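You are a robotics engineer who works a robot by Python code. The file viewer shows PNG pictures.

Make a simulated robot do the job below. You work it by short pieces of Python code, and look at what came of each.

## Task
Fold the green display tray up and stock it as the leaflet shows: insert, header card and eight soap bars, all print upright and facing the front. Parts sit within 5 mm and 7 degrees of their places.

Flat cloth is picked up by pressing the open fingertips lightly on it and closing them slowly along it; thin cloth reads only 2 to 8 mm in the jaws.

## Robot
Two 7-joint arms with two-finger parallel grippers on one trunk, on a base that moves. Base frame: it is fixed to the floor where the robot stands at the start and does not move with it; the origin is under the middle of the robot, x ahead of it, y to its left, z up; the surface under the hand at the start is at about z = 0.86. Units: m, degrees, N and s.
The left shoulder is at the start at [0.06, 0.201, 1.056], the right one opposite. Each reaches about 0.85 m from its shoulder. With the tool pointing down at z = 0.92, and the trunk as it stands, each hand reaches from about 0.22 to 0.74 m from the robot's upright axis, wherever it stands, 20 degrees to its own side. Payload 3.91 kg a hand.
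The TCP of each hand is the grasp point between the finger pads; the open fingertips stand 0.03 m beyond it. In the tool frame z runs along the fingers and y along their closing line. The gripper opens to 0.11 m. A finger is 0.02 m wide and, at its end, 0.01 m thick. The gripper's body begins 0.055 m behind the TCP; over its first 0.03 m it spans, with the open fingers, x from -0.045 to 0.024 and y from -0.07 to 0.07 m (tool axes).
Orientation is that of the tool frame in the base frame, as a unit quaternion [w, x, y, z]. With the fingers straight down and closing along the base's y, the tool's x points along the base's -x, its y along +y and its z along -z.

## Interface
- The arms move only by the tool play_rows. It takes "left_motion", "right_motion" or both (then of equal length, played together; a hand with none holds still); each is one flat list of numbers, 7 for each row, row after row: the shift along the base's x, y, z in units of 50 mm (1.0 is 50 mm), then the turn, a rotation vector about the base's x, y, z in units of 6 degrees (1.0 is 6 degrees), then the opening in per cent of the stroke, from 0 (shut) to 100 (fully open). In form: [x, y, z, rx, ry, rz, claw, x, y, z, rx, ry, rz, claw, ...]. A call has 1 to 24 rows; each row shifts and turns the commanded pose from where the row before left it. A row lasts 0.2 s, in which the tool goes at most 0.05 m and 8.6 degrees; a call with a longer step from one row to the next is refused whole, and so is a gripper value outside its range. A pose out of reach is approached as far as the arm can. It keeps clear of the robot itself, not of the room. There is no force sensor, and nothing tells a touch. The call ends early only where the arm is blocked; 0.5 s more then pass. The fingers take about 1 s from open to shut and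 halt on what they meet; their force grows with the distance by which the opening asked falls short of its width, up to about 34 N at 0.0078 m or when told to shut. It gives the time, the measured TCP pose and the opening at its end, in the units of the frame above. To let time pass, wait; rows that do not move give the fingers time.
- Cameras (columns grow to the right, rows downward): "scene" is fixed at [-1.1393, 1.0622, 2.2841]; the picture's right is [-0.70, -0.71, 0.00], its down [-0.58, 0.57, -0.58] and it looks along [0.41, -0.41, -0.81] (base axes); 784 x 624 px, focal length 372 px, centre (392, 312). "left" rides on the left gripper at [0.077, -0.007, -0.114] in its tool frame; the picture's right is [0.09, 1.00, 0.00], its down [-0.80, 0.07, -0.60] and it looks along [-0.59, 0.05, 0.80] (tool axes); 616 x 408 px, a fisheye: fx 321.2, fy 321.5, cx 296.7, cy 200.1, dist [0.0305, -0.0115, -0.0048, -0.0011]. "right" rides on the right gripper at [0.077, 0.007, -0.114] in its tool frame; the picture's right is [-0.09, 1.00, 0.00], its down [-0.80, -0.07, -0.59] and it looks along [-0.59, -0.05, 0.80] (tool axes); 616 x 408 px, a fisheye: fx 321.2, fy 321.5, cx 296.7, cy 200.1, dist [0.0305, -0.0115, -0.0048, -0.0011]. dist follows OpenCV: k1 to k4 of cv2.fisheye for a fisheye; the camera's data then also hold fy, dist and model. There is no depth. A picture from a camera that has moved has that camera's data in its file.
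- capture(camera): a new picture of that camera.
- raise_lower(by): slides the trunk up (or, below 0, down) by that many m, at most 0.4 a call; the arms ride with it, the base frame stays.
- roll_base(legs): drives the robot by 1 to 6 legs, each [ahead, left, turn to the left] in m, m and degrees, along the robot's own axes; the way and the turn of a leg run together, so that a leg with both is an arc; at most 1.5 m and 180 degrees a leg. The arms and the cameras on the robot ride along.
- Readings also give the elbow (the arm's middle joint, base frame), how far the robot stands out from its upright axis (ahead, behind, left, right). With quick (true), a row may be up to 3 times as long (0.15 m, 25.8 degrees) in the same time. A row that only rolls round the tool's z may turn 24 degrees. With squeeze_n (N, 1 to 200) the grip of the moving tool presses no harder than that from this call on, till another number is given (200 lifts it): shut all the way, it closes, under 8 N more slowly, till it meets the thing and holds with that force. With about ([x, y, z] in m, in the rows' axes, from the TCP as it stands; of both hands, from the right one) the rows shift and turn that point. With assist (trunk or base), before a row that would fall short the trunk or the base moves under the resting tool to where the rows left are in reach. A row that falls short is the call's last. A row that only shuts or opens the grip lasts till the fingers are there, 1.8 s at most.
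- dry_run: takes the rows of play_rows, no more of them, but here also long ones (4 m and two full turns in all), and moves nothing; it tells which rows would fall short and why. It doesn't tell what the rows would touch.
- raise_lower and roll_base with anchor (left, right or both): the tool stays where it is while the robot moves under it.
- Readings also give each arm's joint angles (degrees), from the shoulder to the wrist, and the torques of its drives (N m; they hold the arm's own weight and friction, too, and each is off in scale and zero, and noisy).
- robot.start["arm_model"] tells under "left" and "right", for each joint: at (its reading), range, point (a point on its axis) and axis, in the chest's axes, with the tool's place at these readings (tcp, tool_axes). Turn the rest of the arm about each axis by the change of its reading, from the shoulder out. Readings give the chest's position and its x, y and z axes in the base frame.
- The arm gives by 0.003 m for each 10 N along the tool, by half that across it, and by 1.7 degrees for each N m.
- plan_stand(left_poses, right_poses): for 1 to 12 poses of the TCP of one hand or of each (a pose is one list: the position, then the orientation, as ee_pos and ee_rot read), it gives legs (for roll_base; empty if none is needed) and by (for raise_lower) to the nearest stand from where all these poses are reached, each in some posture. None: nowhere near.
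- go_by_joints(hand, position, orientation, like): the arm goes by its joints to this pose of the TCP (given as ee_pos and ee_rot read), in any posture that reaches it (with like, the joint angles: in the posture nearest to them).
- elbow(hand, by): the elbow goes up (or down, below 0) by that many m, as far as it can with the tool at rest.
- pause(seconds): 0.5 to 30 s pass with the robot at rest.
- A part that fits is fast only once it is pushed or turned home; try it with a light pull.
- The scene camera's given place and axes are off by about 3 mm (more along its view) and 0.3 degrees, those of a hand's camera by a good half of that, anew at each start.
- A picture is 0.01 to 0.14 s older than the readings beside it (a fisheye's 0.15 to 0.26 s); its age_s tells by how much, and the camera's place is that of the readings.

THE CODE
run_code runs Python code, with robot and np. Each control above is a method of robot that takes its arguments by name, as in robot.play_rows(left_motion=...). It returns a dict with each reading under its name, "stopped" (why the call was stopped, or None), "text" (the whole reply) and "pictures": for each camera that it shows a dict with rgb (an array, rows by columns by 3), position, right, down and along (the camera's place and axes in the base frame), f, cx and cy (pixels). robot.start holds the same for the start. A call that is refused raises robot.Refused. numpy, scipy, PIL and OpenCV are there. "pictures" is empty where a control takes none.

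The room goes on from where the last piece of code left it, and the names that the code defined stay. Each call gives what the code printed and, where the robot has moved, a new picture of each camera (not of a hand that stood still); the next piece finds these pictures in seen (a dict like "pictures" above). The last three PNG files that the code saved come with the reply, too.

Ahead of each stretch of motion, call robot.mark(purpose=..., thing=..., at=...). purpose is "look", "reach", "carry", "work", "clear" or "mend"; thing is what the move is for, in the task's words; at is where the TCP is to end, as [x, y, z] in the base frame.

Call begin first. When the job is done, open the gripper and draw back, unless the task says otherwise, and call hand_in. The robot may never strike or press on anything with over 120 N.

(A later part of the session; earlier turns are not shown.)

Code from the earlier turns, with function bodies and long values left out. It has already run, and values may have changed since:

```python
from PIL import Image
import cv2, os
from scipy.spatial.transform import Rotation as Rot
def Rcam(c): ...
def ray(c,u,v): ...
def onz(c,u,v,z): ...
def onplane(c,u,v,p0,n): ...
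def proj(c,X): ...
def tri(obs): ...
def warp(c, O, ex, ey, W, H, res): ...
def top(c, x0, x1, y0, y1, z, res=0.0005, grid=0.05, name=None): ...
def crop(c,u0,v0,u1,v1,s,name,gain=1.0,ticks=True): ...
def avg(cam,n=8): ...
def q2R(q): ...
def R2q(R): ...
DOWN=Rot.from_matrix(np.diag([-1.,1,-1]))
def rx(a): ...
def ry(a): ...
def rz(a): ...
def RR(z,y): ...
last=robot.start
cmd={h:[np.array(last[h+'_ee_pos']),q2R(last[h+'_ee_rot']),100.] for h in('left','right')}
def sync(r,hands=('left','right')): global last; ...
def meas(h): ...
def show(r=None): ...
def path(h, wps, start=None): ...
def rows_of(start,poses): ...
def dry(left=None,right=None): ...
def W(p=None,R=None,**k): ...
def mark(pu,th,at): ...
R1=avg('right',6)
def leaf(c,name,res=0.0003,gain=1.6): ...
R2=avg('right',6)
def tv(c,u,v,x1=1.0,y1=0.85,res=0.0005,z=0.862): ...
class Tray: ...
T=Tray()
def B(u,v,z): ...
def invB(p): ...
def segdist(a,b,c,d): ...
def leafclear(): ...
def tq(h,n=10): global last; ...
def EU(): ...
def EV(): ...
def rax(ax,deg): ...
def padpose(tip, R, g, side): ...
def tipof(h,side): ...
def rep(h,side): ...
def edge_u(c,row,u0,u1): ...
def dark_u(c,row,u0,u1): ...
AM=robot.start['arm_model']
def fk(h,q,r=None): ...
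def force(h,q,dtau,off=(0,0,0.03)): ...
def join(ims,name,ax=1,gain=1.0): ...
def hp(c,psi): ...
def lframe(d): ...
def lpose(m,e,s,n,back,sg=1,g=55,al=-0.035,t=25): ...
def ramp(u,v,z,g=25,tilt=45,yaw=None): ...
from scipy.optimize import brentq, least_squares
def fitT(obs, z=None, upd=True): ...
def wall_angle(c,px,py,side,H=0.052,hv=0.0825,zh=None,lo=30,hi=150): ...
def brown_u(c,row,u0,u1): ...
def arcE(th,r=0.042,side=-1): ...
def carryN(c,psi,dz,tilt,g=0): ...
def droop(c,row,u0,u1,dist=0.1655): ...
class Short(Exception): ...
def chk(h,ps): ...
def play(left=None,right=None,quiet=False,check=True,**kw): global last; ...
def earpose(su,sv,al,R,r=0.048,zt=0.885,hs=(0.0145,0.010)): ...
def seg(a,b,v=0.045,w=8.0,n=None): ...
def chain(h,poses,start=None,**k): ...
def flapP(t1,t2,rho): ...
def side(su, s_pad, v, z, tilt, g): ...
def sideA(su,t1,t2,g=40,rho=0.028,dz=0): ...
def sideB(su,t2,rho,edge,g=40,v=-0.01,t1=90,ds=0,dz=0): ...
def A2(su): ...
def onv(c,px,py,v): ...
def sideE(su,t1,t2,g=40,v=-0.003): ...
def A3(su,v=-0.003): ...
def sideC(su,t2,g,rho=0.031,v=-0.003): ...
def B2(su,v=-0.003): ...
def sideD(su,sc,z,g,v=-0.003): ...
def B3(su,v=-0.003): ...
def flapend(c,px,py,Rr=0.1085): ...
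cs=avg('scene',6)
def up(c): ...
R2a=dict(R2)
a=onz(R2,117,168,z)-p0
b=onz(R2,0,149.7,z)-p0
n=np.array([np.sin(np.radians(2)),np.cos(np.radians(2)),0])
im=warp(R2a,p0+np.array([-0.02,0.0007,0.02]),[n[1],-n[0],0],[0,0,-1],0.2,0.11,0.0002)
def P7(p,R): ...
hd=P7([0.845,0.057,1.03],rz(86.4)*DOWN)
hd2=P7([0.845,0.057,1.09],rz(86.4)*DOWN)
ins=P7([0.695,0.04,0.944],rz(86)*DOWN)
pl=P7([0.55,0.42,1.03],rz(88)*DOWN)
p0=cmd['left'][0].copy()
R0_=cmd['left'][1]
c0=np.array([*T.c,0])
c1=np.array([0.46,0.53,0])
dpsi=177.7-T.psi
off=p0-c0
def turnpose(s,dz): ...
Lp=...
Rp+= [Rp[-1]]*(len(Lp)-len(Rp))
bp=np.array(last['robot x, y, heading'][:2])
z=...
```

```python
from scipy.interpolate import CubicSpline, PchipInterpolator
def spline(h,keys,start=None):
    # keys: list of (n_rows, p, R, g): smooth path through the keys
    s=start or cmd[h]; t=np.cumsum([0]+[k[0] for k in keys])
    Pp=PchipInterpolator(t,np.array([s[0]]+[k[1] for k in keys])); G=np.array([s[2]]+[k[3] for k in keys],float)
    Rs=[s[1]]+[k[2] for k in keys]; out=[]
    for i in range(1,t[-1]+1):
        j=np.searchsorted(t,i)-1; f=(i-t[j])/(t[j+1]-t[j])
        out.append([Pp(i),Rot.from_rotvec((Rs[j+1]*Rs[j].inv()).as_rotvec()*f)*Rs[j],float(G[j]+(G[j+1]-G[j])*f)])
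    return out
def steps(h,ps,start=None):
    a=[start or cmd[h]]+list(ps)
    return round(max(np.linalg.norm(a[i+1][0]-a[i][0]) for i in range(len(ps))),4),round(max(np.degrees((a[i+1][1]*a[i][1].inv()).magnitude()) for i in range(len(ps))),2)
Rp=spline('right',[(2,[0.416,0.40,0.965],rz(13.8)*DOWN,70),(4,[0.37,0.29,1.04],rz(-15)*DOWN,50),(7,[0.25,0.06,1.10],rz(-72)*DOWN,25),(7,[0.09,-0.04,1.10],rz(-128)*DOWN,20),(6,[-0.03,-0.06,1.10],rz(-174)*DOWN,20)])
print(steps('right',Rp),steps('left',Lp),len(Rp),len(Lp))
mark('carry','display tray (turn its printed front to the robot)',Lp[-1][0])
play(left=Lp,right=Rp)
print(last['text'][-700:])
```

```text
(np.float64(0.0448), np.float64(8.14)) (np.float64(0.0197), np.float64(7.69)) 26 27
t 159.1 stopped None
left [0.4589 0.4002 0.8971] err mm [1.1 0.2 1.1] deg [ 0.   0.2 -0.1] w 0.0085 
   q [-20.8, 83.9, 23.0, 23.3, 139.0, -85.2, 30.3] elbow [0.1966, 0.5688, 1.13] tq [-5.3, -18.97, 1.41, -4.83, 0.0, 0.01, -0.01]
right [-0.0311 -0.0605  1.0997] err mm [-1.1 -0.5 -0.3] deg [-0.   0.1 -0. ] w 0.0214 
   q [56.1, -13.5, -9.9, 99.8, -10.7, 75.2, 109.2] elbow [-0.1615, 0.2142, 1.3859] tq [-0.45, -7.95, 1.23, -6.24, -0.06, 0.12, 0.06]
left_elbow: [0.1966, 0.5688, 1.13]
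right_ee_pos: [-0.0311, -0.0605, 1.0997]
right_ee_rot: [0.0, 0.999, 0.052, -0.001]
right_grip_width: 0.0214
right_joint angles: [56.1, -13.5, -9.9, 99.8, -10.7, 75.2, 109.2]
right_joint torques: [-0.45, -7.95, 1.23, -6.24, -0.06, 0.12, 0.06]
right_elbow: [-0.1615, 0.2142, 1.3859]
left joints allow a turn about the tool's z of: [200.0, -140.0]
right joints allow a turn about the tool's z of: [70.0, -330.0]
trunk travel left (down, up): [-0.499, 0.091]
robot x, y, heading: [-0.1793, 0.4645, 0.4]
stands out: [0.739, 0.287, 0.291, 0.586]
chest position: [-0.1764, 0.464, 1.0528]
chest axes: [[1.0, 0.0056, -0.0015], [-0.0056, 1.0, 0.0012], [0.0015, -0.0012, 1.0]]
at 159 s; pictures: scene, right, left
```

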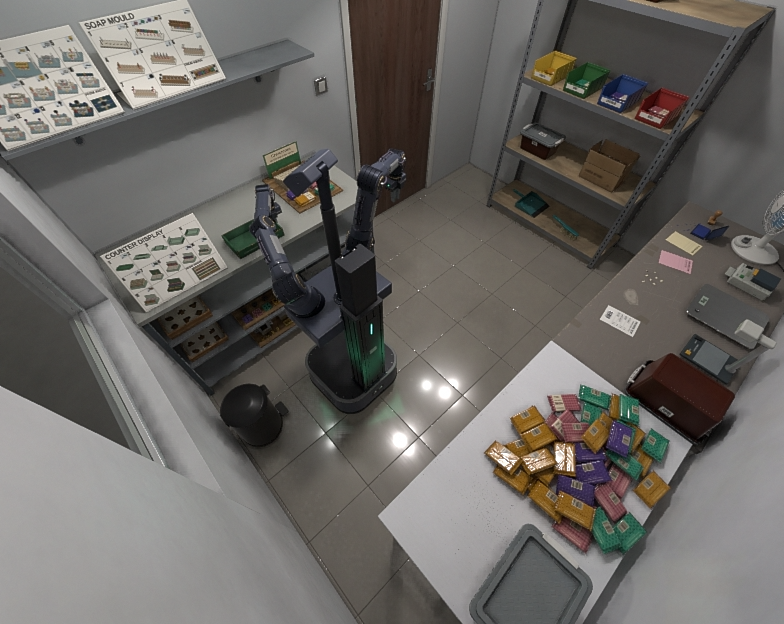

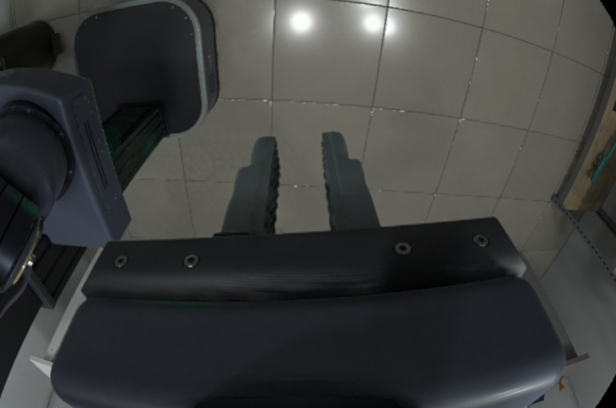

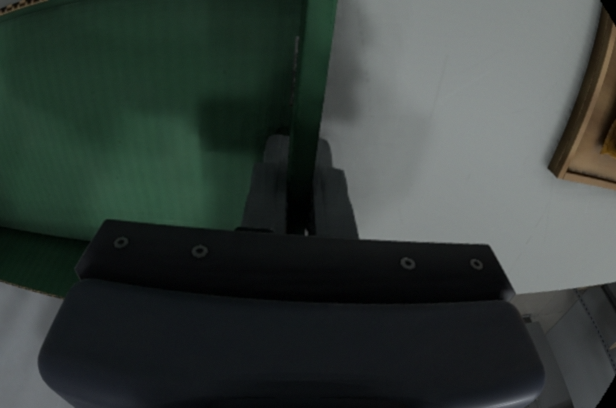

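```python
T.c=np.array([0.461,0.530]);T.psi=177.7
p,R,_=cmd['left']
mark('clear','display tray',p)
play(left=[[p,R,6],[p,R,10],[p+[0,0,0.001],R,16],[p+[0,0,0.004],R,24],[p+[0,0,0.012],R,28],[p+[0,0,0.03],R,28]])
cl=avg('left',4); join([cl['rgb']],'a.png',gain=2)
```

```text
t 160.9 stopped None
left [0.4568 0.4015 0.9258] err mm [-1.   1.5 -0.2] deg [ 0.3  0.2 -0.2] w 0.0313 
   q [-22.0, 82.4, 23.7, 21.1, 138.8, -89.0, 29.6] elbow [0.1908, 0.5672, 1.1387] tq [-6.48, -20.01, 1.49, -5.16, 0.06, -0.04, -0.07]
right [-0.0306 -0.0604  1.0998] err mm [-0.6 -0.4 -0.2] deg [-0.   0.1  0.1] w 0.0214 
   q [56.1, -13.5, -9.8, 99.8, -10.7, 75.2, 109.2] elbow [-0.1615, 0.2142, 1.3859] tq [0.14, -7.35, 0.9, -6.21, 0.0, 0.07, 0.04]
at 161 s; pictures: scene, left, a.png
```

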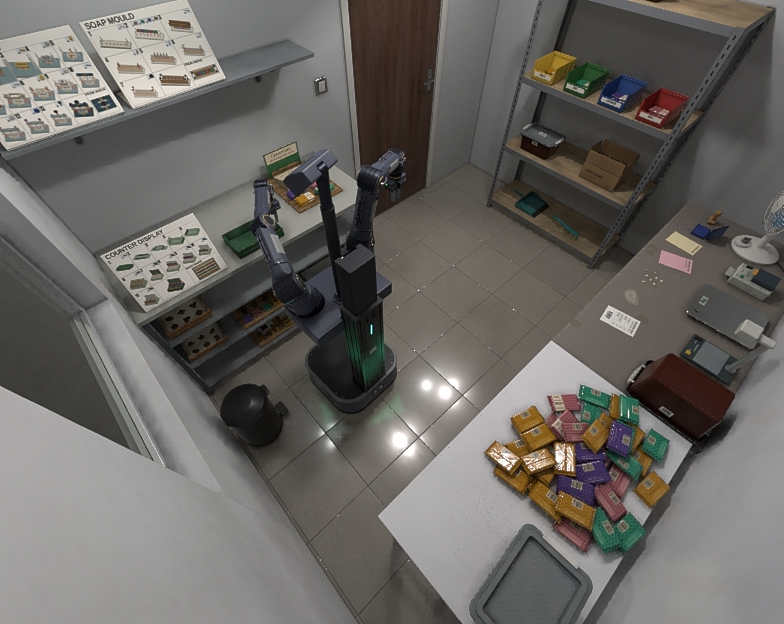

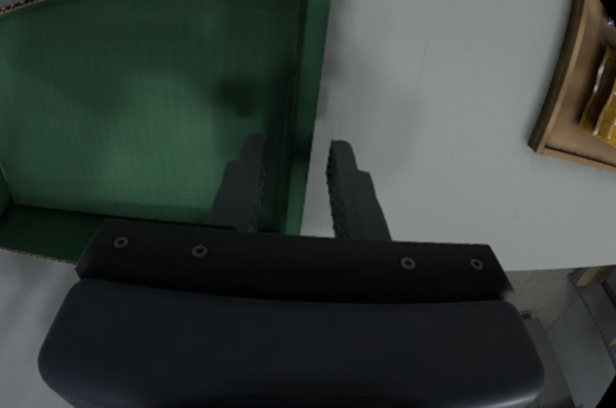

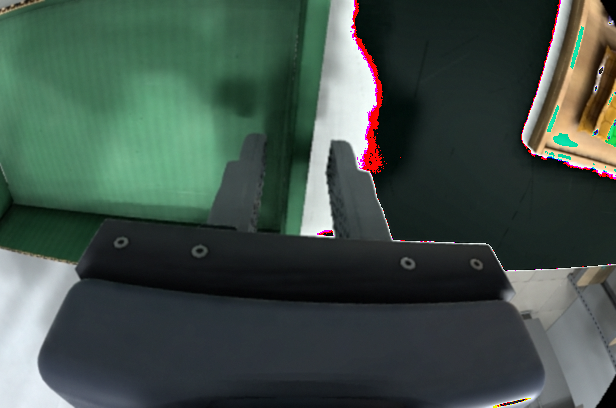

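```python
def chest(bx,by,th,z=1.0545):
    return {'chest axes':rz(th).as_matrix().T.tolist(),'chest position':list(np.array([bx,by,z])+rz(th).apply([0.002,0,0]))}
RNG=np.array(AM['right']['range'])
def ik(h,q,p,R,ch=None,it=30):
    q=np.array(q,float)
    for i in range(it):
        P_,A_,tcp,ax=fk(h,q,ch)
        e=np.r_[p-tcp,0.25*(R*Rot.from_matrix(ax).inv()).as_rotvec()]
        if np.linalg.norm(e)<2e-4: break
        J=np.r_[np.cross(A_,tcp-P_).T,0.25*A_.T]
        dq=J.T@np.linalg.solve(J@J.T+1e-4*np.eye(6),e)
        q=np.clip(q+np.degrees(dq),RNG[:,0],RNG[:,1])
    return q,np.linalg.norm(e)
def track(h,q,poses,ch=None,pr=0):
    Q=[];E=[]
    for p in poses:
        q,e=ik(h,q,p[0],p[1],ch);Q.append(q);E.append(e)
    Q=np.array(Q)
    if pr: print(np.round(Q[::pr]).astype(int))
    print(h,'end',np.round(Q[-1]).astype(int),'min',np.round(Q.min(0)).astype(int),'max',np.round(Q.max(0)).astype(int),'err',round(max(E),4),'maxstep',np.round(np.abs(np.diff(Q,axis=0)).max()))
    return Q[-1]
RLw=rx(-45)*rz(180)*DOWN
print(RLw.as_matrix())
Lp=spline('left',[(2,[0.44,0.40,0.975],rx(-8)*rz(178)*DOWN,35),(5,[0.39,0.305,1.06],RLw,40)])
print(steps('left',Lp)); qL=track('left',last['left_joint angles'],Lp); dry(left=Lp)
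chA=chest(0.01,0.05,80)
print(fk('right',last['right_joint angles'],chA)[2],fk('left',qL,chA)[2])
st=[fk('right',last['right_joint angles'],chA)[2],rz(-94)*DOWN,20]
ps=chain('right',[[np.array([0.695,0.04,1.0]),rz(-94)*DOWN,20],[np.array([0.695,0.04,0.944]),rz(-94)*DOWN,20]],start=st)
q=track('right',last['right_joint angles'],ps,chA)
ps2=chain('right',[[np.array([0.695,0.04,1.02]),rz(-94)*DOWN,20],[np.array([0.56,0.3,1.02]),rz(-4)*DOWN,20],[np.array([0.48,0.53,1.02]),rz(88)*DOWN,20],[np.array([0.48,0.53,0.94]),rz(88)*DOWN,20]],start=ps[-1])
q=track('right',q,ps2,chA)
for zc in (1.0545,1.135):
  for tl in (0,30):
    Rh=rx(tl)*rz(86.4)*DOWN
    ps3=chain('right',[[np.array([0.48,0.53,1.05]),rz(88)*DOWN,20],[np.array([0.845,0.057,1.08]),Rh,20],[np.array([0.845,0.057,1.03]),Rh,20]],start=ps2[-1])
    print(zc,tl,end=' ');track('right',q,ps3,chest(0.01,0.05,80,zc))
```

```text
[[ 1.     -0.      0.    ]
 [-0.     -0.7071 -0.7071]
 [ 0.      0.7071 -0.7071]]
(np.float64(0.035), np.float64(7.41))
left end [ -8  63  45  56 159 -58  37] min [-20  62  26  29 141 -86  32] max [ -8  76  45  56 159 -58  37] err 0.0001 maxstep 7.0
every row is in reach
[0.5537 0.1004 1.1015] [0.2681 0.5805 1.0629]
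right end [ 67  20 -22  83   7  58  85] min [ 57  -8 -22  80  -9  58  85] max [ 67  20 -14  97   7  72 104] err 0.0 maxstep 6.0
right end [ 26  42  18  70 -34  69  -8] min [ 23   6 -22  64 -34  63 -10] max [66 42 19 95  6 80 87] err 0.0 maxstep 6.0
1.0545 0 right end [ 80  54  11   2 -15 106 -88] min [ 22  19  10   2 -33  74 -91] max [ 80  57  20  71 -14 115  -9] err 0.1195 maxstep 18.0
1.0545 30 right end [ 90  59  17   2  14 110 -88] min [ 22  15  16   2 -33  68 -88] max [ 91  60  21  77  14 115  -9] err 0.1236 maxstep 20.0
1.135 0 right end [ 84  49  15  26 -16  86 -84] min [ 25  24  14  16 -35  63 -86] max [ 84  49  19  79 -16  95  -7] err 0.0001 maxstep 20.0
1.135 30 right end [ 95  55  25  19   7  91 -94] min [ 25  20  17   8 -35  56 -94] max [ 96  56  25  85   8 101  -7] err 0.0002 maxstep 29.0
at 161 s; pictures: scene
```

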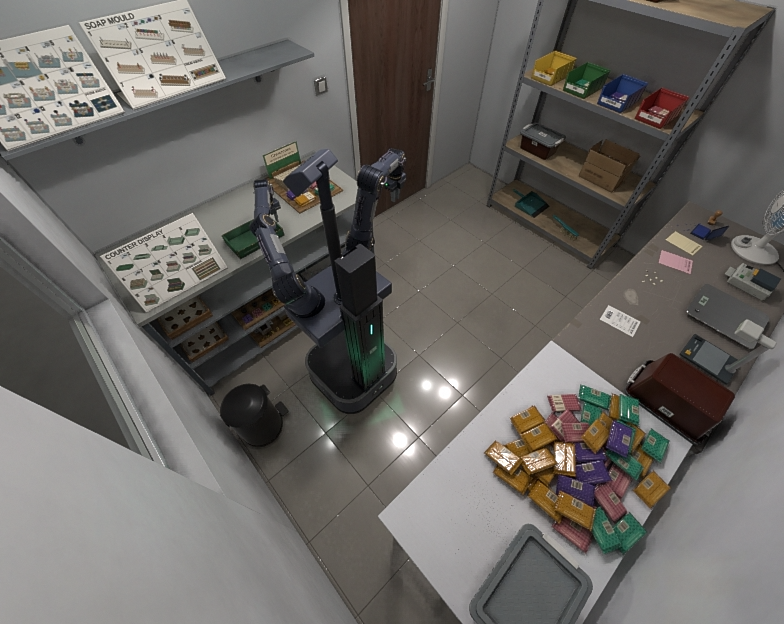

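```python
Lp=spline('left',[(2,[0.44,0.40,0.965],rx(-8)*rz(178)*DOWN,35),(5,[0.39,0.29,1.0],RLw,40)])
mark('clear','display tray',Lp[-1][0])
play(left=Lp,quiet=True)
L50=avg('left',4)
mark('reach','insert',[0.567,0.15,1.185])
r=robot.raise_lower(by=0.085); sync(r)
def arc(x,y,th):
    bx,by,h=last['robot x, y, heading']; d=rz(-h).apply([x-bx,y-by,0]); a=th-h
    k=1 if abs(a)<1e-6 else np.radians(a/2)/np.sin(np.radians(a/2)); v=rz(-a/2).apply(d)*k
    return [float(v[0]),float(v[1]),float(a)]
leg=arc(0.025,0.05,85); print(leg)
r=robot.roll_base(legs=[leg]); sync(r); print(r['text'][:200]); show(r); print(r['robot x, y, heading'],r['chest position'])
```

```text
[-0.14365270224761403, -0.4861441533903354, 84.6]
time_s: 168.4
left_ee_pos: [0.2761, 0.5755, 1.0849]
left_ee_rot: [0.291, 0.7, 0.603, 0.248]
left_grip_width: 0.0441
left_joint angles: [-3.1, 73.2, 56.7, 58.9, 142.2, -54.2, 42.5]
left_joint torques: 
t 168.4 stopped None
left [0.2761 0.5755 1.0849] err mm [0. 0. 0.] deg [0. 0. 0.] w 0.0441 
   q [-3.1, 73.2, 56.7, 58.9, 142.2, -54.2, 42.5] elbow [-0.145, 0.449, 1.2412] tq [-6.69, -17.13, 5.35, -3.01, 0.48, 0.59, 0.03]
right [0.5609 0.1092 1.1856] err mm [0. 0. 0.] deg [0. 0. 0.] w 0.0214 
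   q [56.5, -13.5, -9.6, 100.1, -10.6, 74.9, 109.2] elbow [0.2746, 0.0194, 1.4705] tq [0.15, -7.07, 0.61, -6.24, 0.12, -0.04, 0.0]
[0.0207, 0.0414, 81.7] [0.0195, 0.0406, 1.1395]
at 168 s; pictures: scene, right, left
```

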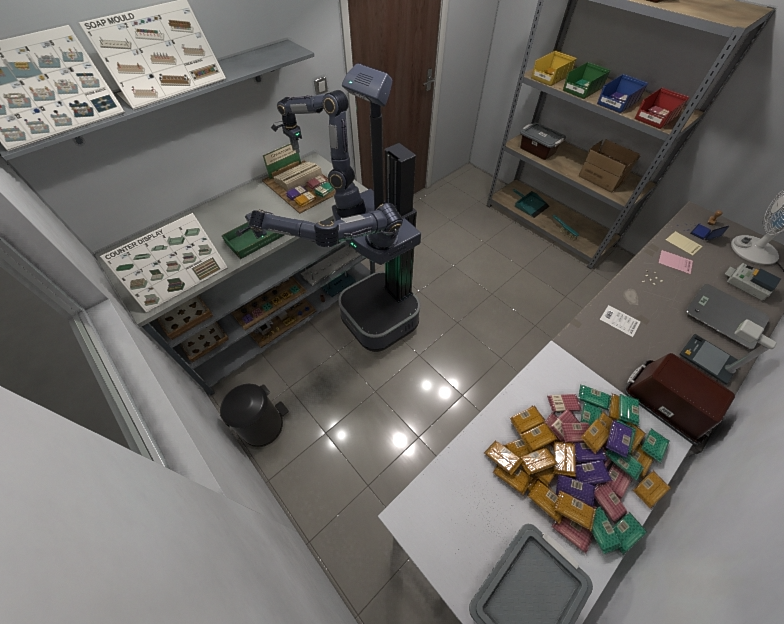

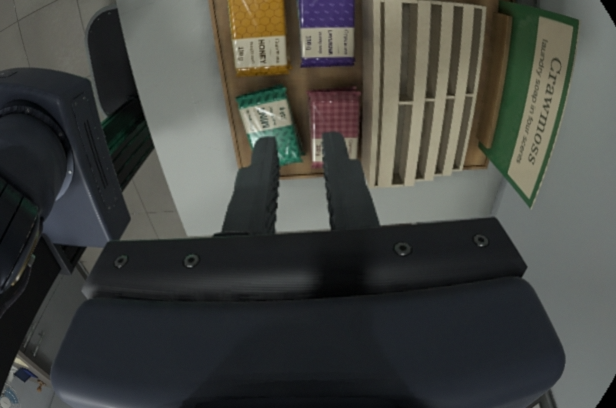

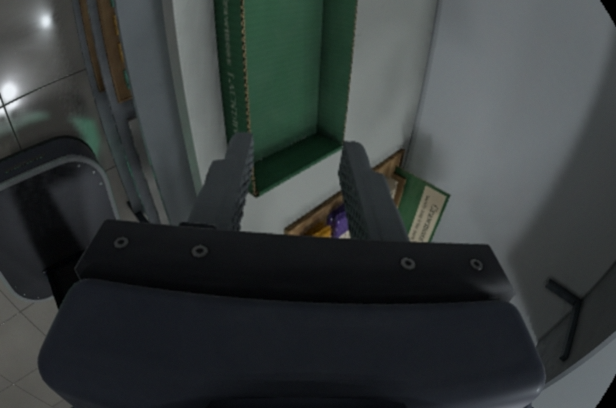

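```python
R51=avg('right',10); L51=avg('left',10); S51=avg('scene',8)
crop(R51,355,0,590,215,5,'a.png',gain=1.4)
crop(R51,205,0,385,200,5,'b.png',gain=1.5)
crop(L51,200,0,380,215,5,'c.png',gain=1.8)
```

```text
at 168 s; pictures: a.png, b.png, c.png
```

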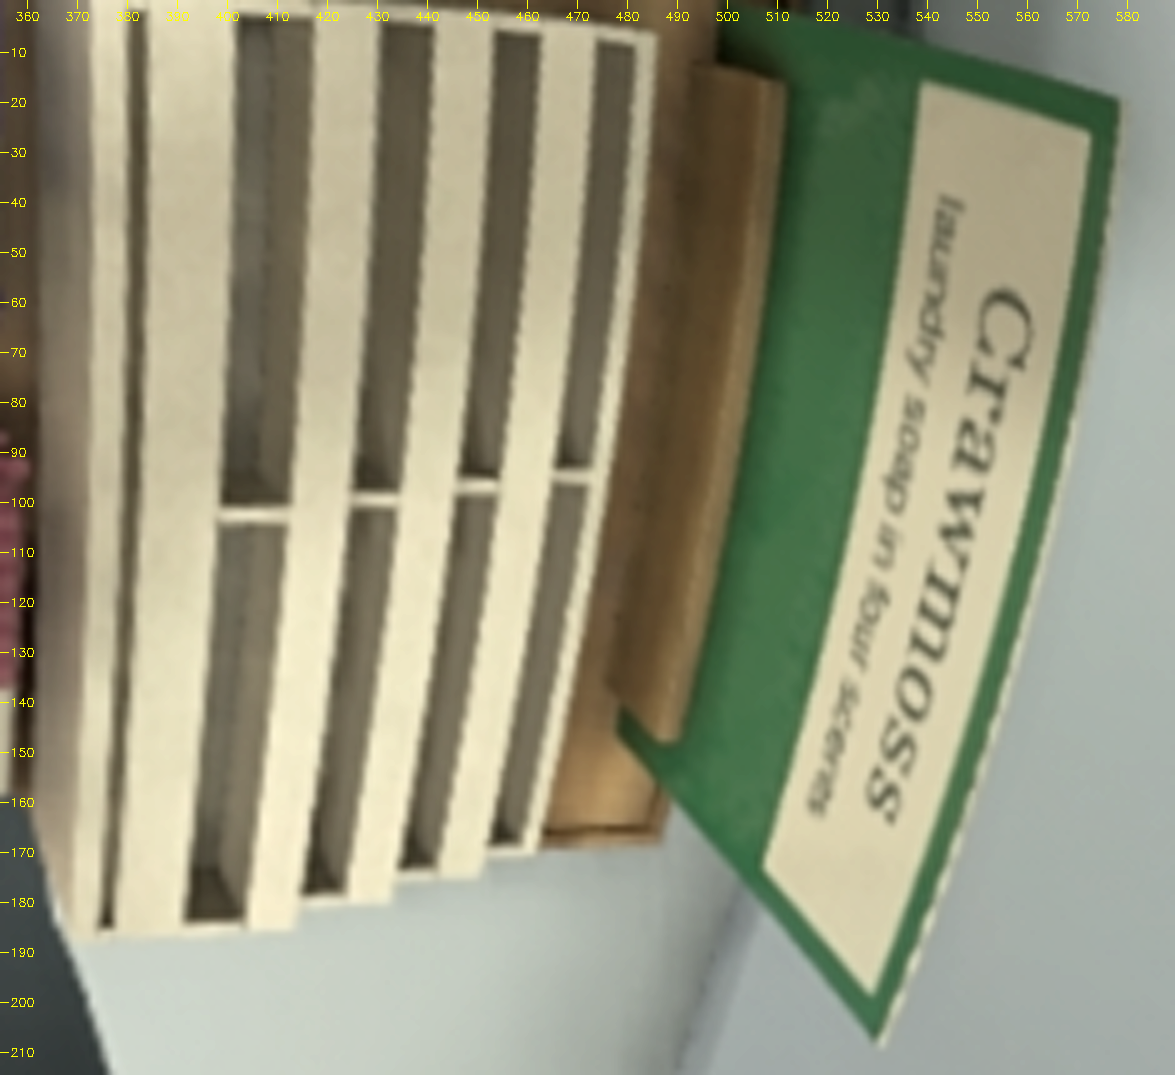

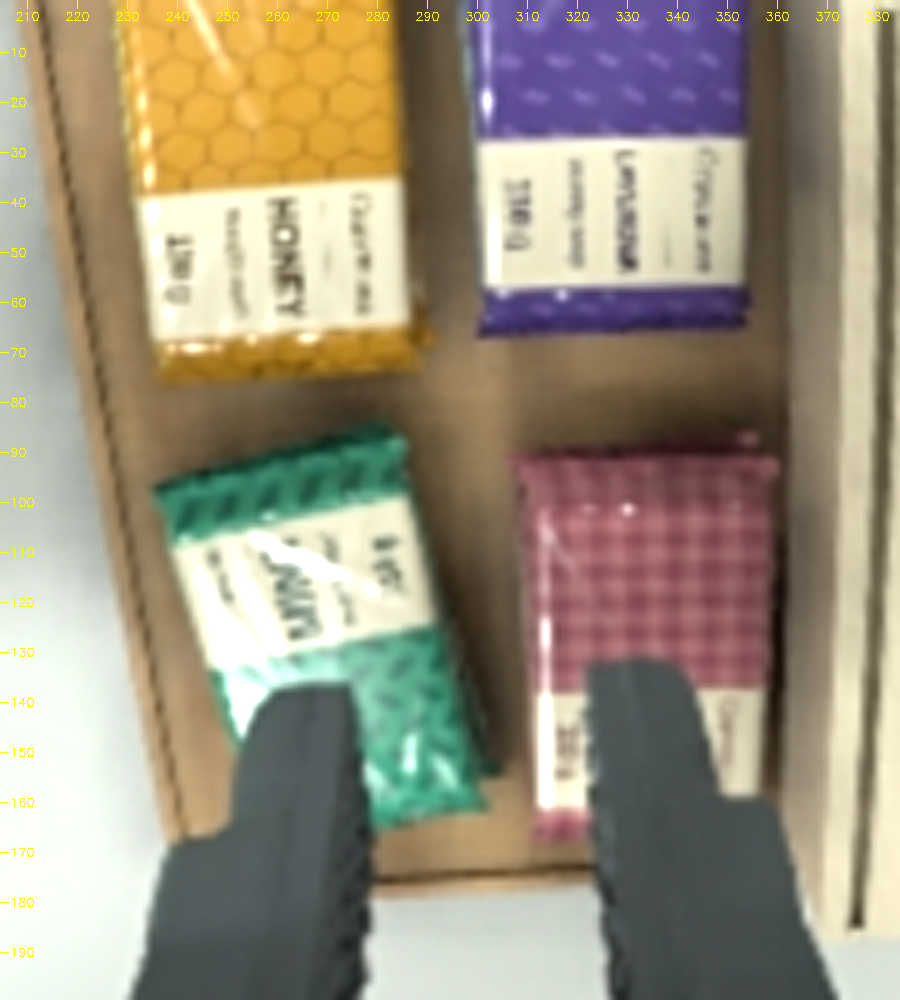

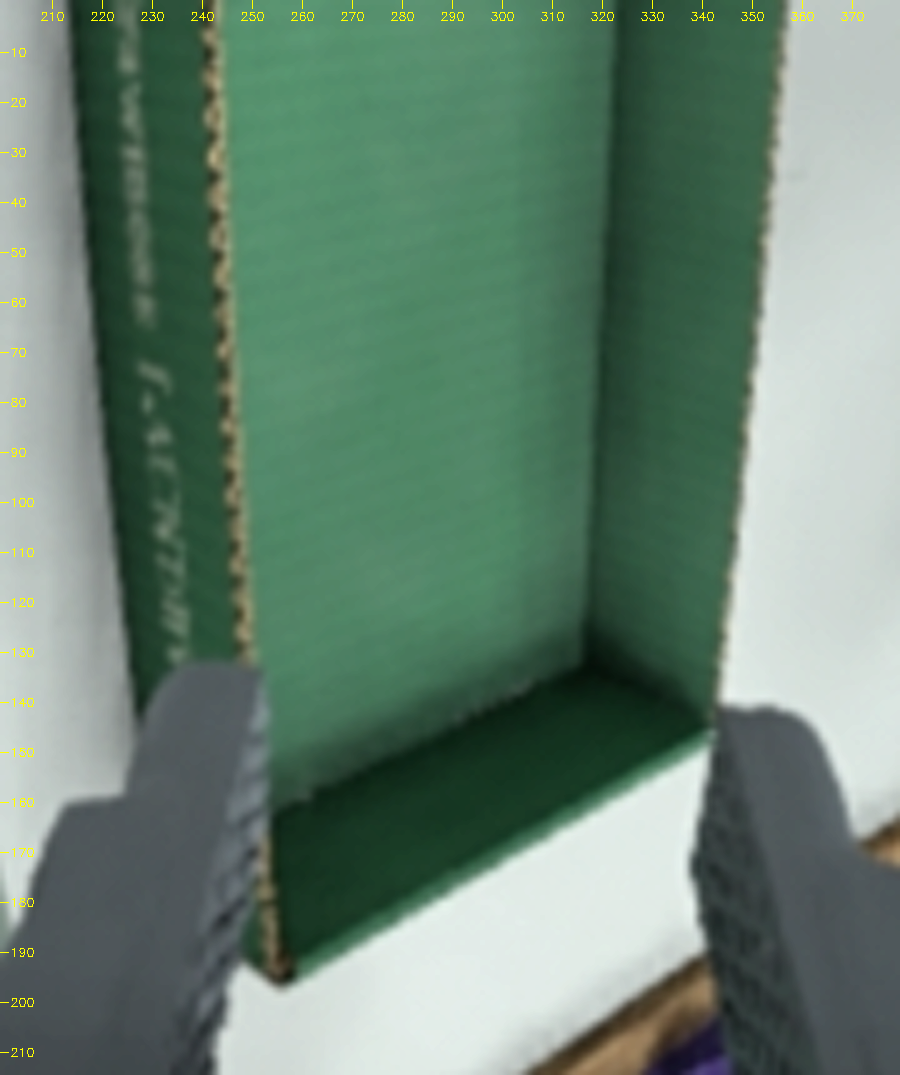

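```python
def cp(c,u0,v0,s): return lambda x,y:(c,u0+x/s-.5,v0+y/s-.5)
A=cp(R51,355,0,5)
names=['x0','y0','yaw','zt','st','L','Ls','hb','hf','s1','sw','pit','e1','D','dv']
x0=[0.637,0.056,-4,0.9357,0.01,0.123,0.118,0.007,0.011,0.031,0.0175,0.032,0.063,0.152,0.0025]
def IP(P,d,w,k):
    return np.array([P['x0'],P['y0'],P['zt']-k*P['st']])+rz(P['yaw']).apply([d,w,0])
sf=lambda P,k:P['s1']+P['sw']+k*P['pit']
obsI=[(A(100,928),lambda P:IP(P,P['hb'],-P['Ls'],0)),(A(113,928),lambda P:IP(P,P['hf'],-P['Ls'],0)),
(A(185,922),lambda P:IP(P,P['s1'],-P['Ls'],0)),(A(243,920),lambda P:IP(P,sf(P,0),-P['Ls'],0)),(A(296,929),lambda P:IP(P,P['e1'],-P['L'],0)),
(A(345,893),lambda P:IP(P,sf(P,1),-P['Ls'],1)),(A(391,902),lambda P:IP(P,P['e1']+P['pit'],-P['L'],1)),(A(436,868),lambda P:IP(P,sf(P,2),-P['Ls'],2)),(A(480,877),lambda P:IP(P,P['e1']+2*P['pit'],-P['L'],2)),
(A(521,845),lambda P:IP(P,sf(P,3),-P['Ls'],3)),(A(538,854),lambda P:IP(P,P['D'],-P['L'],3)),(A(638,44),lambda P:IP(P,sf(P,3),P['Ls'],3)),(A(658,35),lambda P:IP(P,P['D'],P['L'],3)),
(A(543,34),lambda P:IP(P,sf(P,2),P['Ls'],2)),(A(434,24),lambda P:IP(P,sf(P,1),P['Ls'],1)),(A(236,11),lambda P:IP(P,P['s1'],P['Ls'],0)),(A(316,14),lambda P:IP(P,sf(P,0),P['Ls'],0)),
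(A(220,507),lambda P:IP(P,P['s1'],P['dv'],0)),(A(291,508),lambda P:IP(P,sf(P,0),P['dv'],0)),(A(220,521),lambda P:IP(P,P['s1'],-P['dv'],0)),(A(291,522),lambda P:IP(P,sf(P,0),-P['dv'],0)),
(A(400,492),lambda P:IP(P,sf(P,1),P['dv'],1)),(A(399,505),lambda P:IP(P,sf(P,1),-P['dv'],1)),(A(499,480),lambda P:IP(P,sf(P,2),P['dv'],2)),(A(497,492),lambda P:IP(P,sf(P,2),-P['dv'],2)),(A(591,469),lambda P:IP(P,sf(P,3),P['dv'],3)),(A(588,482),lambda P:IP(P,sf(P,3),-P['dv'],3)),
((R2,85,135),lambda P:IP(P,0,P['L'],0)),((R2,85,140),lambda P:IP(P,P['hb'],P['Ls'],0)),((R2,87,142.3),lambda P:IP(P,P['hf'],P['Ls'],0)),((R2,98,153.3),lambda P:IP(P,P['s1'],P['Ls'],0)),((R2,107,161.7),lambda P:IP(P,sf(P,0),P['Ls'],0)),
((R2,22.7,164),lambda P:IP(P,P['s1'],P['dv'],0)),((R2,33,170.5),lambda P:IP(P,sf(P,0),P['dv'],0)),((R2,117,168),lambda P:IP(P,P['e1'],P['L'],0)),((R2,131.5,173.7),lambda P:IP(P,P['e1']+P['pit'],P['L'],1)),((R2,144,178.7),lambda P:IP(P,P['e1']+2*P['pit'],P['L'],2))]
def fI(x):
    P=dict(zip(names,x)); return np.concatenate([proj(c,f(P))-[u,v] for (c,u,v),f in obsI])
s=least_squares(fI,x0); PI=dict(zip(names,s.x)); print({k:round(v,4) for k,v in PI.items()}); print(np.round(s.fun.reshape(-1,2),1).tolist())
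print('hdr TR',tri([(R2,38.3,274.2),(cs,295.8,140.8),A(877,1045)]))
print('hdr TL',tri([(cs,262.2,155),A(1119,98)]))
print('label low R',tri([(R2,48.7,233.6),A(762,868)]),'label top R',tri([(R2,42,269.8),A(873,997)]))
print('holder',tri([(R2,56.8,201.5),A(680,743)]))
Cc=cp(L51,200,0,5)
for n,(x,y),z in [('front rim0',(213,0),0.9135),('front rim1',(243,620),0.9135),('corner',(283,983),0.9135),('back rim0',(783,0),0.9135),('back rim1',(718,690),0.9135),('floor corner',(585,662),0.8635),('floor back0',(617,0),0.8635),('floor side',(275,812),0.8635),('side out',(712,738),0.9135),('side out2',(300,978),0.9135)]:
    X=onz(*Cc(x,y),z); print(n,np.round(X,4),np.round(invB(X),4))
```

```text
{'x0': np.float64(0.6461), 'y0': np.float64(0.0467), 'yaw': np.float64(-2.726), 'zt': np.float64(0.93), 'st': np.float64(0.0109), 'L': np.float64(0.1255), 'Ls': np.float64(0.1218), 'hb': np.float64(0.0071), 'hf': np.float64(0.011), 's1': np.float64(0.0326), 'sw': np.float64(0.0186), 'pit': np.float64(0.0343), 'e1': np.float64(0.0655), 'D': np.float64(0.161), 'dv': np.float64(0.0019)}
[[-0.3, 0.2], [-0.2, 0.0], [0.0, 0.3], [0.8, -0.0], [-0.7, -0.3], [0.3, -0.0], [-0.4, -0.3], [0.5, -0.0], [-0.4, -0.2], [0.4, -0.0], [0.3, -0.1], [-0.9, 0.5], [-0.3, 0.2], [-0.9, 0.3], [-0.5, 0.4], [-0.4, 0.8], [-0.7, 1.0], [-0.1, 0.2], [-0.1, -0.3], [-0.3, 0.2], [-0.4, -0.3], [0.1, 0.0], [0.0, 0.1], [0.3, 0.0], [0.3, 0.2], [-0.1, 0.3], [0.1, 0.1], [-0.0, 0.0], [0.9, -0.4], [0.9, -0.6], [0.7, -0.1], [0.5, 0.5], [0.5, 0.4], [-0.5, 1.3], [-0.5, 0.4], [0.4, 0.6], [1.1, 0.6]]
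hdr TR (array([ 0.8412, -0.0642,  1.0278]), [array([0.5, 0.3]), array([ 0.2, -0.4]), array([-0.8, -1.8])])
hdr TL (array([0.8543, 0.1737, 1.0284]), [array([-0.2, -0.1]), array([-1. ,  0.3])])
label low R (array([ 0.8438, -0.0582,  0.9571]), [array([0.2, 0.1]), array([-0.2,  0.1])]) label top R (array([ 0.8435, -0.0585,  1.0196]), [array([0.5, 0.2]), array([-0.6,  0.3])])
holder (array([ 0.8409, -0.0484,  0.9017]), [array([1.4, 0.7]), array([-1.5,  0.9])])
front rim0 [0.3799 0.6312 0.9135] [-0.0979  0.085   0.9135]
front rim1 [0.3732 0.5051 0.9135] [0.0284 0.0868 0.9135]
corner [0.3717 0.4046 0.9135] [0.1289 0.0842 0.9135]
back rim0 [0.55   0.6153 0.9135] [-0.0888 -0.0855  0.9135]
back rim1 [0.5404 0.4143 0.9135] [ 0.1124 -0.084   0.9135]
floor corner [0.5361 0.405  0.8635] [ 0.1219 -0.0801  0.8635]
floor back0 [0.5451 0.6098 0.8635] [-0.0831 -0.0808  0.8635]
floor side [0.4105 0.4113 0.8635] [0.1206 0.0457 0.8635]
side out [0.5393 0.3975 0.9135] [ 0.1292 -0.0836  0.9135]
side out2 [0.377  0.4028 0.9135] [0.1304 0.0788 0.9135]
at 168 s; pictures: none, as the robot has not moved
```

```python
yawI=-3.0
pg=np.array([0.6435,0.0495,0])+rz(yawI).apply([0.057,-0.017,0]); pg[2]=0.992
Rg=rz(yawI-90)*DOWN
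Rp=spline('right',[(4,[0.68,0.045,1.06],Rg,21),(3,pg,Rg,21)])
print(steps('right',Rp))
mark('reach','insert',pg)
play(right=Rp)
R52=avg('right',8)
crop(R52,130,0,510,260,3,'a.png',gain=1.3)
```

```text
(np.float64(0.0579), np.float64(0.19))
Traceback (most recent call last):
  File "code94", line 7, in <module>
    play(right=Rp)
    ~~~~^^^^^^^^^^
  File "code50", line 20, in play
    r=robot.play_rows(**a,**kw); last=r
Refused: row 1 steps farther than a row can; nothing moved
at 168 s; pictures: scene
```

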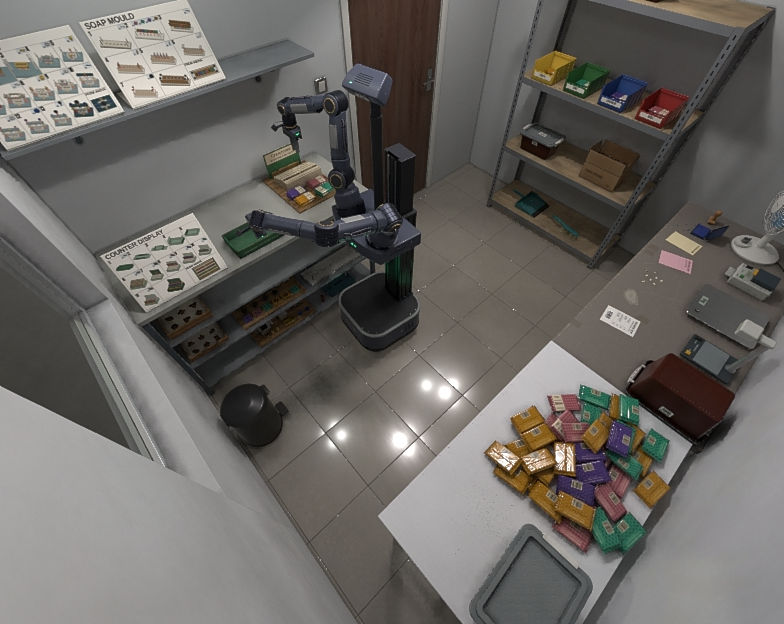

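```python
def flow(h,keys,start=None,v=0.047,w=8.2,n=None):
    # keys: (p,R,g[,v]) ; smooth path through them, evenly timed within the row limits
    s=start or cmd[h]; K=[s]+list(keys)
    c=[max(np.linalg.norm(np.array(K[i+1][0])-K[i][0])/v,np.degrees((K[i+1][1]*K[i][1].inv()).magnitude())/w,0.05) for i in range(len(keys))]
    t=np.cumsum([0]+c); Pp=PchipInterpolator(t,np.array([k[0] for k in K]))
    def at(x):
        j=min(max(np.searchsorted(t,x)-1,0),len(c)-1); f=(x-t[j])/c[j]
        return [Pp(x),Rot.from_rotvec((K[j+1][1]*K[j][1].inv()).as_rotvec()*f)*K[j][1],float(K[j][2]+(K[j+1][2]-K[j][2])*f)],j
    xs=np.linspace(0,t[-1],300); D=[at(x) for x in xs]
    cost=np.cumsum([0]+[max(np.linalg.norm(D[i+1][0][0]-D[i][0][0])/(keys[D[i+1][1]][3] if len(keys[D[i+1][1]])>3 else v),np.degrees((D[i+1][0][1]*D[i][0][1].inv()).magnitude())/w,1e-6) for i in range(299)])
    N=max(int(np.ceil(cost[-1]-0.02)),n or 1)
    return [at(np.interp(cost[-1]*i/N,cost,xs))[0] for i in range(1,N+1)]
Rp=flow('right',[(np.array([0.68,0.045,1.06]),Rg,21),(pg,Rg,21,0.035)])
print(steps('right',Rp),len(Rp))
mark('reach','insert',pg)
play(right=Rp)
R52=avg('right',8)
crop(R52,130,0,510,260,3,'a.png',gain=1.3)
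```

```text
(np.float64(0.0407), np.float64(0.17)) 7
t 170.3 stopped None
left [0.277  0.5756 1.0839] err mm [ 0.9  0.1 -1. ] deg [0.1 0.1 0. ] w 0.0441 
   q [-3.0, 73.1, 56.7, 59.0, 142.2, -54.2, 42.5] elbow [-0.145, 0.449, 1.2412] tq [-5.51, -17.97, 5.52, -2.6, 0.55, 0.6, -0.05]
right [0.6976 0.0269 0.9898] err mm [-1.9 -2.6 -2.2] deg [ 0.   0.  -0.2] w 0.0229 
   q [70.6, 23.5, -22.4, 86.2, 11.0, 52.0, 80.1] elbow [0.4583, 0.0829, 1.3888] tq [-0.49, -16.42, -1.46, -5.32, 0.0, 0.15, 0.07]
at 170 s; pictures: scene, right, a.png
```

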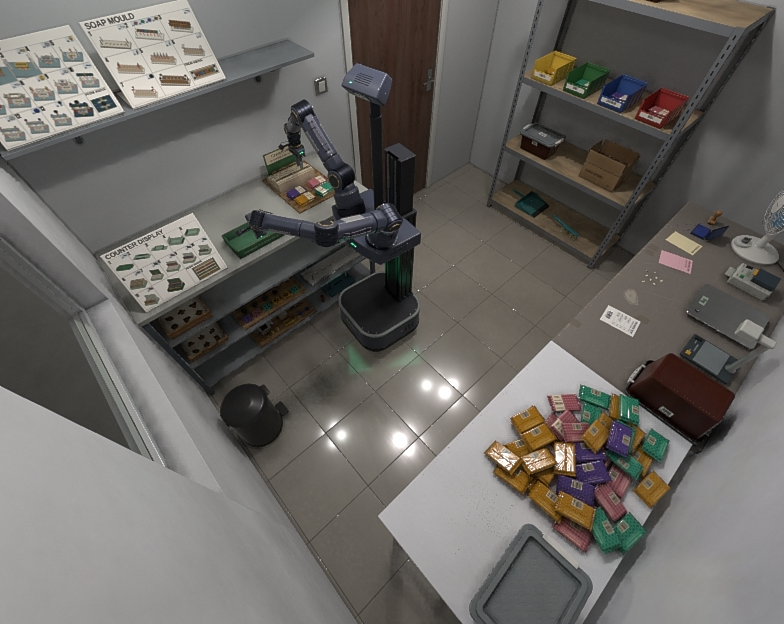

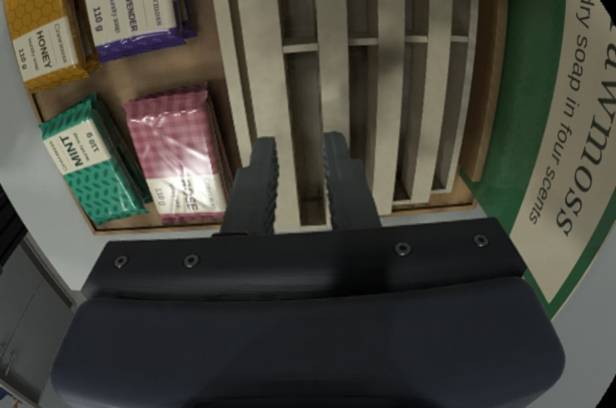

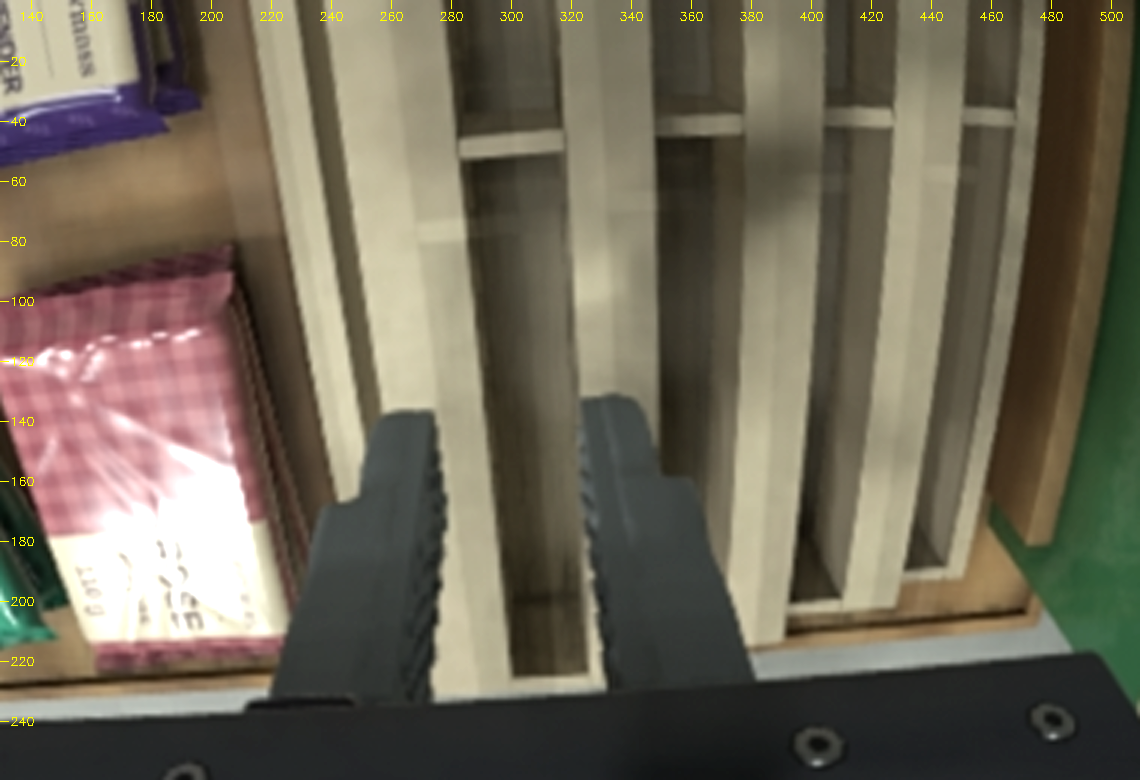

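```python
def avg(cam,n=8,skip=0):
    global last
    acc=0
    for i in range(n+skip):
        r=robot.capture(camera=cam); c=r['pictures'][cam]
        if i>=skip: acc=acc+c['rgb'].astype(float)
    if 'left_ee_pos' in r: last=r
    c=dict(c); c['rgb']=np.clip(acc/n+.5,0,255).astype(np.uint8); return c
R52=avg('right',8); show()
crop(R52,200,20,500,250,4,'a.png',gain=1.3)
def overlay(c,segs,u0,v0,u1,v1,s,name,gain=1.3,col=(255,0,255)):
    im=crop(c,u0,v0,u1,v1,s,name,gain).copy()
    for a,b in segs:
        uv=(proj(c,np.linspace(a,b,20))-[u0,v0]+.5)*s
        cv2.polylines(im,[np.round(uv*16).astype(np.int32)],False,col,1,cv2.LINE_AA,4)
    Image.fromarray(im).save(name); return im
def insegs(P):
    o=[]
    for k in range(4):
        for sg in(1,-1):
            c=[IP(P,P['s1']+k*P['pit'],sg*P['dv'],k),IP(P,sf(P,k),sg*P['dv'],k),IP(P,sf(P,k),sg*P['Ls'],k),IP(P,P['s1']+k*P['pit'],sg*P['Ls'],k)]
            o+=[(c[i],c[(i+1)%4]) for i in range(4)]
    for d,k in((0,0),(P['hb'],0),(P['hf'],0),(P['D'],3)): o.append((IP(P,d,-P['L'],k),IP(P,d,P['L'],k)))
    return o
overlay(R52,insegs(PI),200,20,500,250,4,'b.png')
```

```text
t 170.3 stopped None
left [0.277  0.5756 1.0839] err mm [ 0.9  0.1 -1. ] deg [0.1 0.1 0. ] w 0.0441 
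   q [-3.0, 73.1, 56.7, 59.0, 142.2, -54.2, 42.5] elbow [-0.145, 0.449, 1.2412] tq [-5.51, -17.97, 5.52, -2.6, 0.55, 0.6, -0.05]
right [0.6976 0.0269 0.9898] err mm [-1.9 -2.6 -2.2] deg [ 0.   0.  -0.2] w 0.0229 
   q [70.6, 23.5, -22.4, 86.2, 11.0, 52.0, 80.1] elbow [0.4583, 0.0829, 1.3888] tq [-0.49, -16.42, -1.46, -5.32, 0.0, 0.15, 0.07]
at 170 s; pictures: a.png, b.png
```

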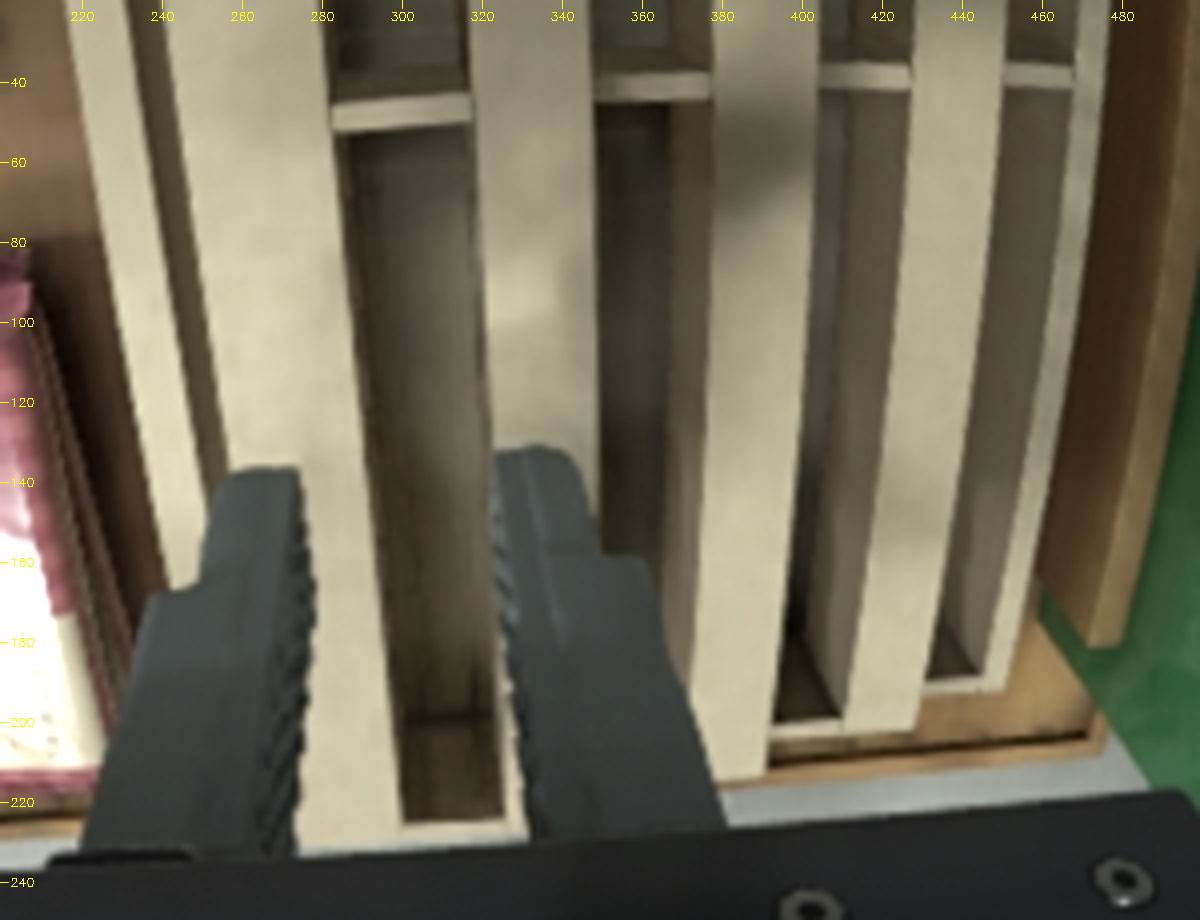

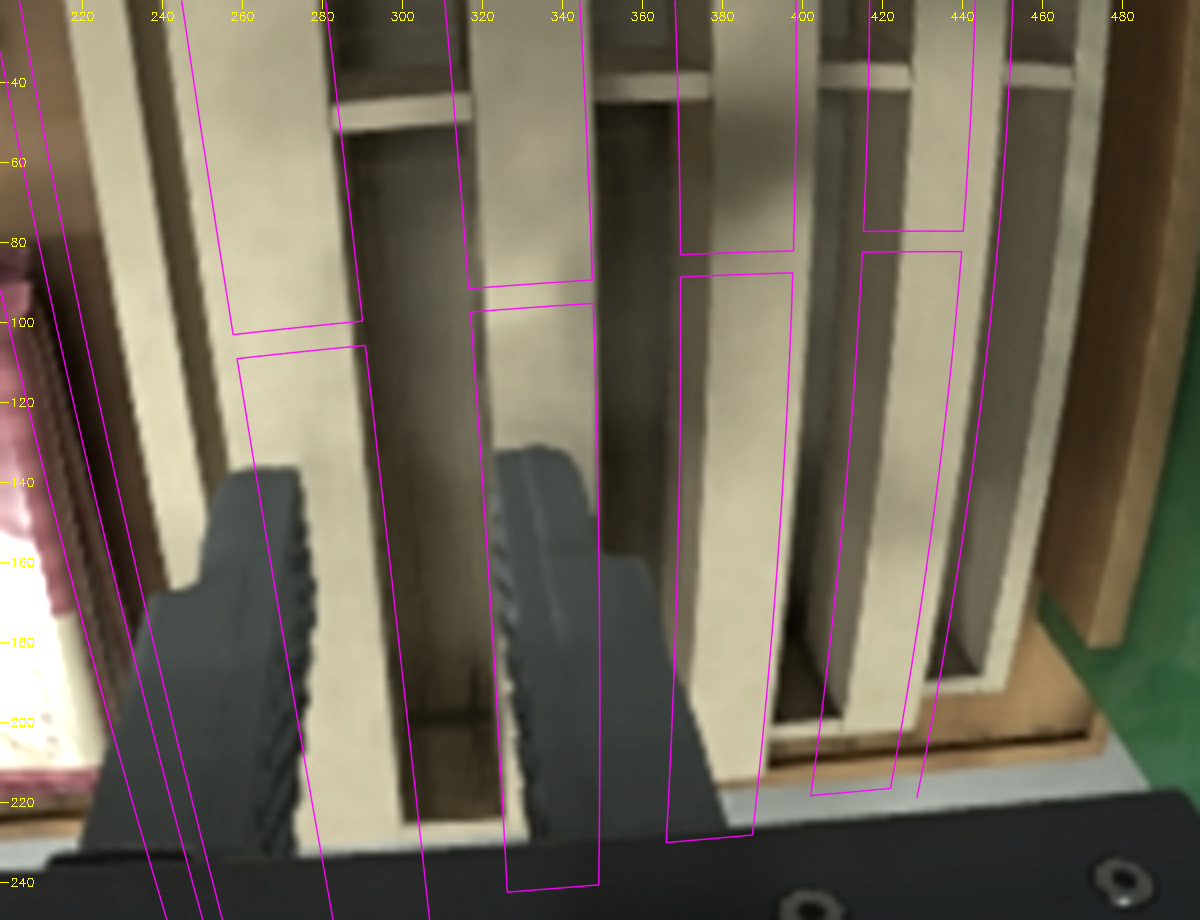

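```python
print(R52['position'],R52['along'],R52.get('age_s'),R51['position'],R51['along'])
Bq=cp(R52,200,20,4)
for n,a,b,z in [('div1 back',A(220,507),Bq(332,104),0.935),('slot1 end',A(243,920),Bq(505,818),0.935),('front corner',A(538,854),Bq(1003,690),0.903),('board corner',A(662,843),Bq(1100,750),0.872),('holder',A(680,743),Bq(1120,645),0.902)]:
    print(n,np.round(onz(*a,z),4),np.round(onz(*b,z),4),tri([a,b]))
S52=avg('scene',8)
p,R=meas('right')
overlay(S52,insegs(PI)+[(p+R.apply([0,0.016,0.03]),p+R.apply([0,0.016,-0.05])),(p+R.apply([0,-0.016,0.03]),p+R.apply([0,-0.016,-0.05]))],255,120,345,215,11,'a.png',gain=1.2)
r=robot.capture(camera='right'); print(r['text'])
```

```text
[0.7098 0.1045 1.1059] [-0.0867 -0.5896 -0.803 ] 0.159 [0.5707 0.1852 1.3006] [-0.0765 -0.5906 -0.8033]
div1 back [0.6774 0.049  0.935 ] [0.6985 0.0782 0.935 ] (array([0.6885, 0.0614, 0.9253]), [array([  6.4, -12.5]), array([-11.9,  28.8])])
slot1 end [ 0.6885 -0.0738  0.935 ] [ 0.7086 -0.0447  0.935 ] (array([ 0.7104, -0.1223,  0.8557]), [array([-1.8, -3.6]), array([2.9, 5.8])])
front corner [ 0.7972 -0.0826  0.903 ] [ 0.8152 -0.0546  0.903 ] (array([ 0.9584, -0.2723,  0.6233]), [array([0.6, 0.4]), array([-0.8, -0.5])])
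board corner [ 0.8647 -0.1036  0.872 ] [ 0.8628 -0.1021  0.872 ] (array([ 0.8654, -0.1049,  0.8694]), [array([-0.4, -0.2]), array([0.7, 0.3])])
holder [ 0.8432 -0.0468  0.902 ] [ 0.8424 -0.0474  0.902 ] (array([ 0.8393, -0.0436,  0.9073]), [array([-0.2, -0.1]), array([0.3, 0.1])])
taken
at 170 s; pictures: a.png
```

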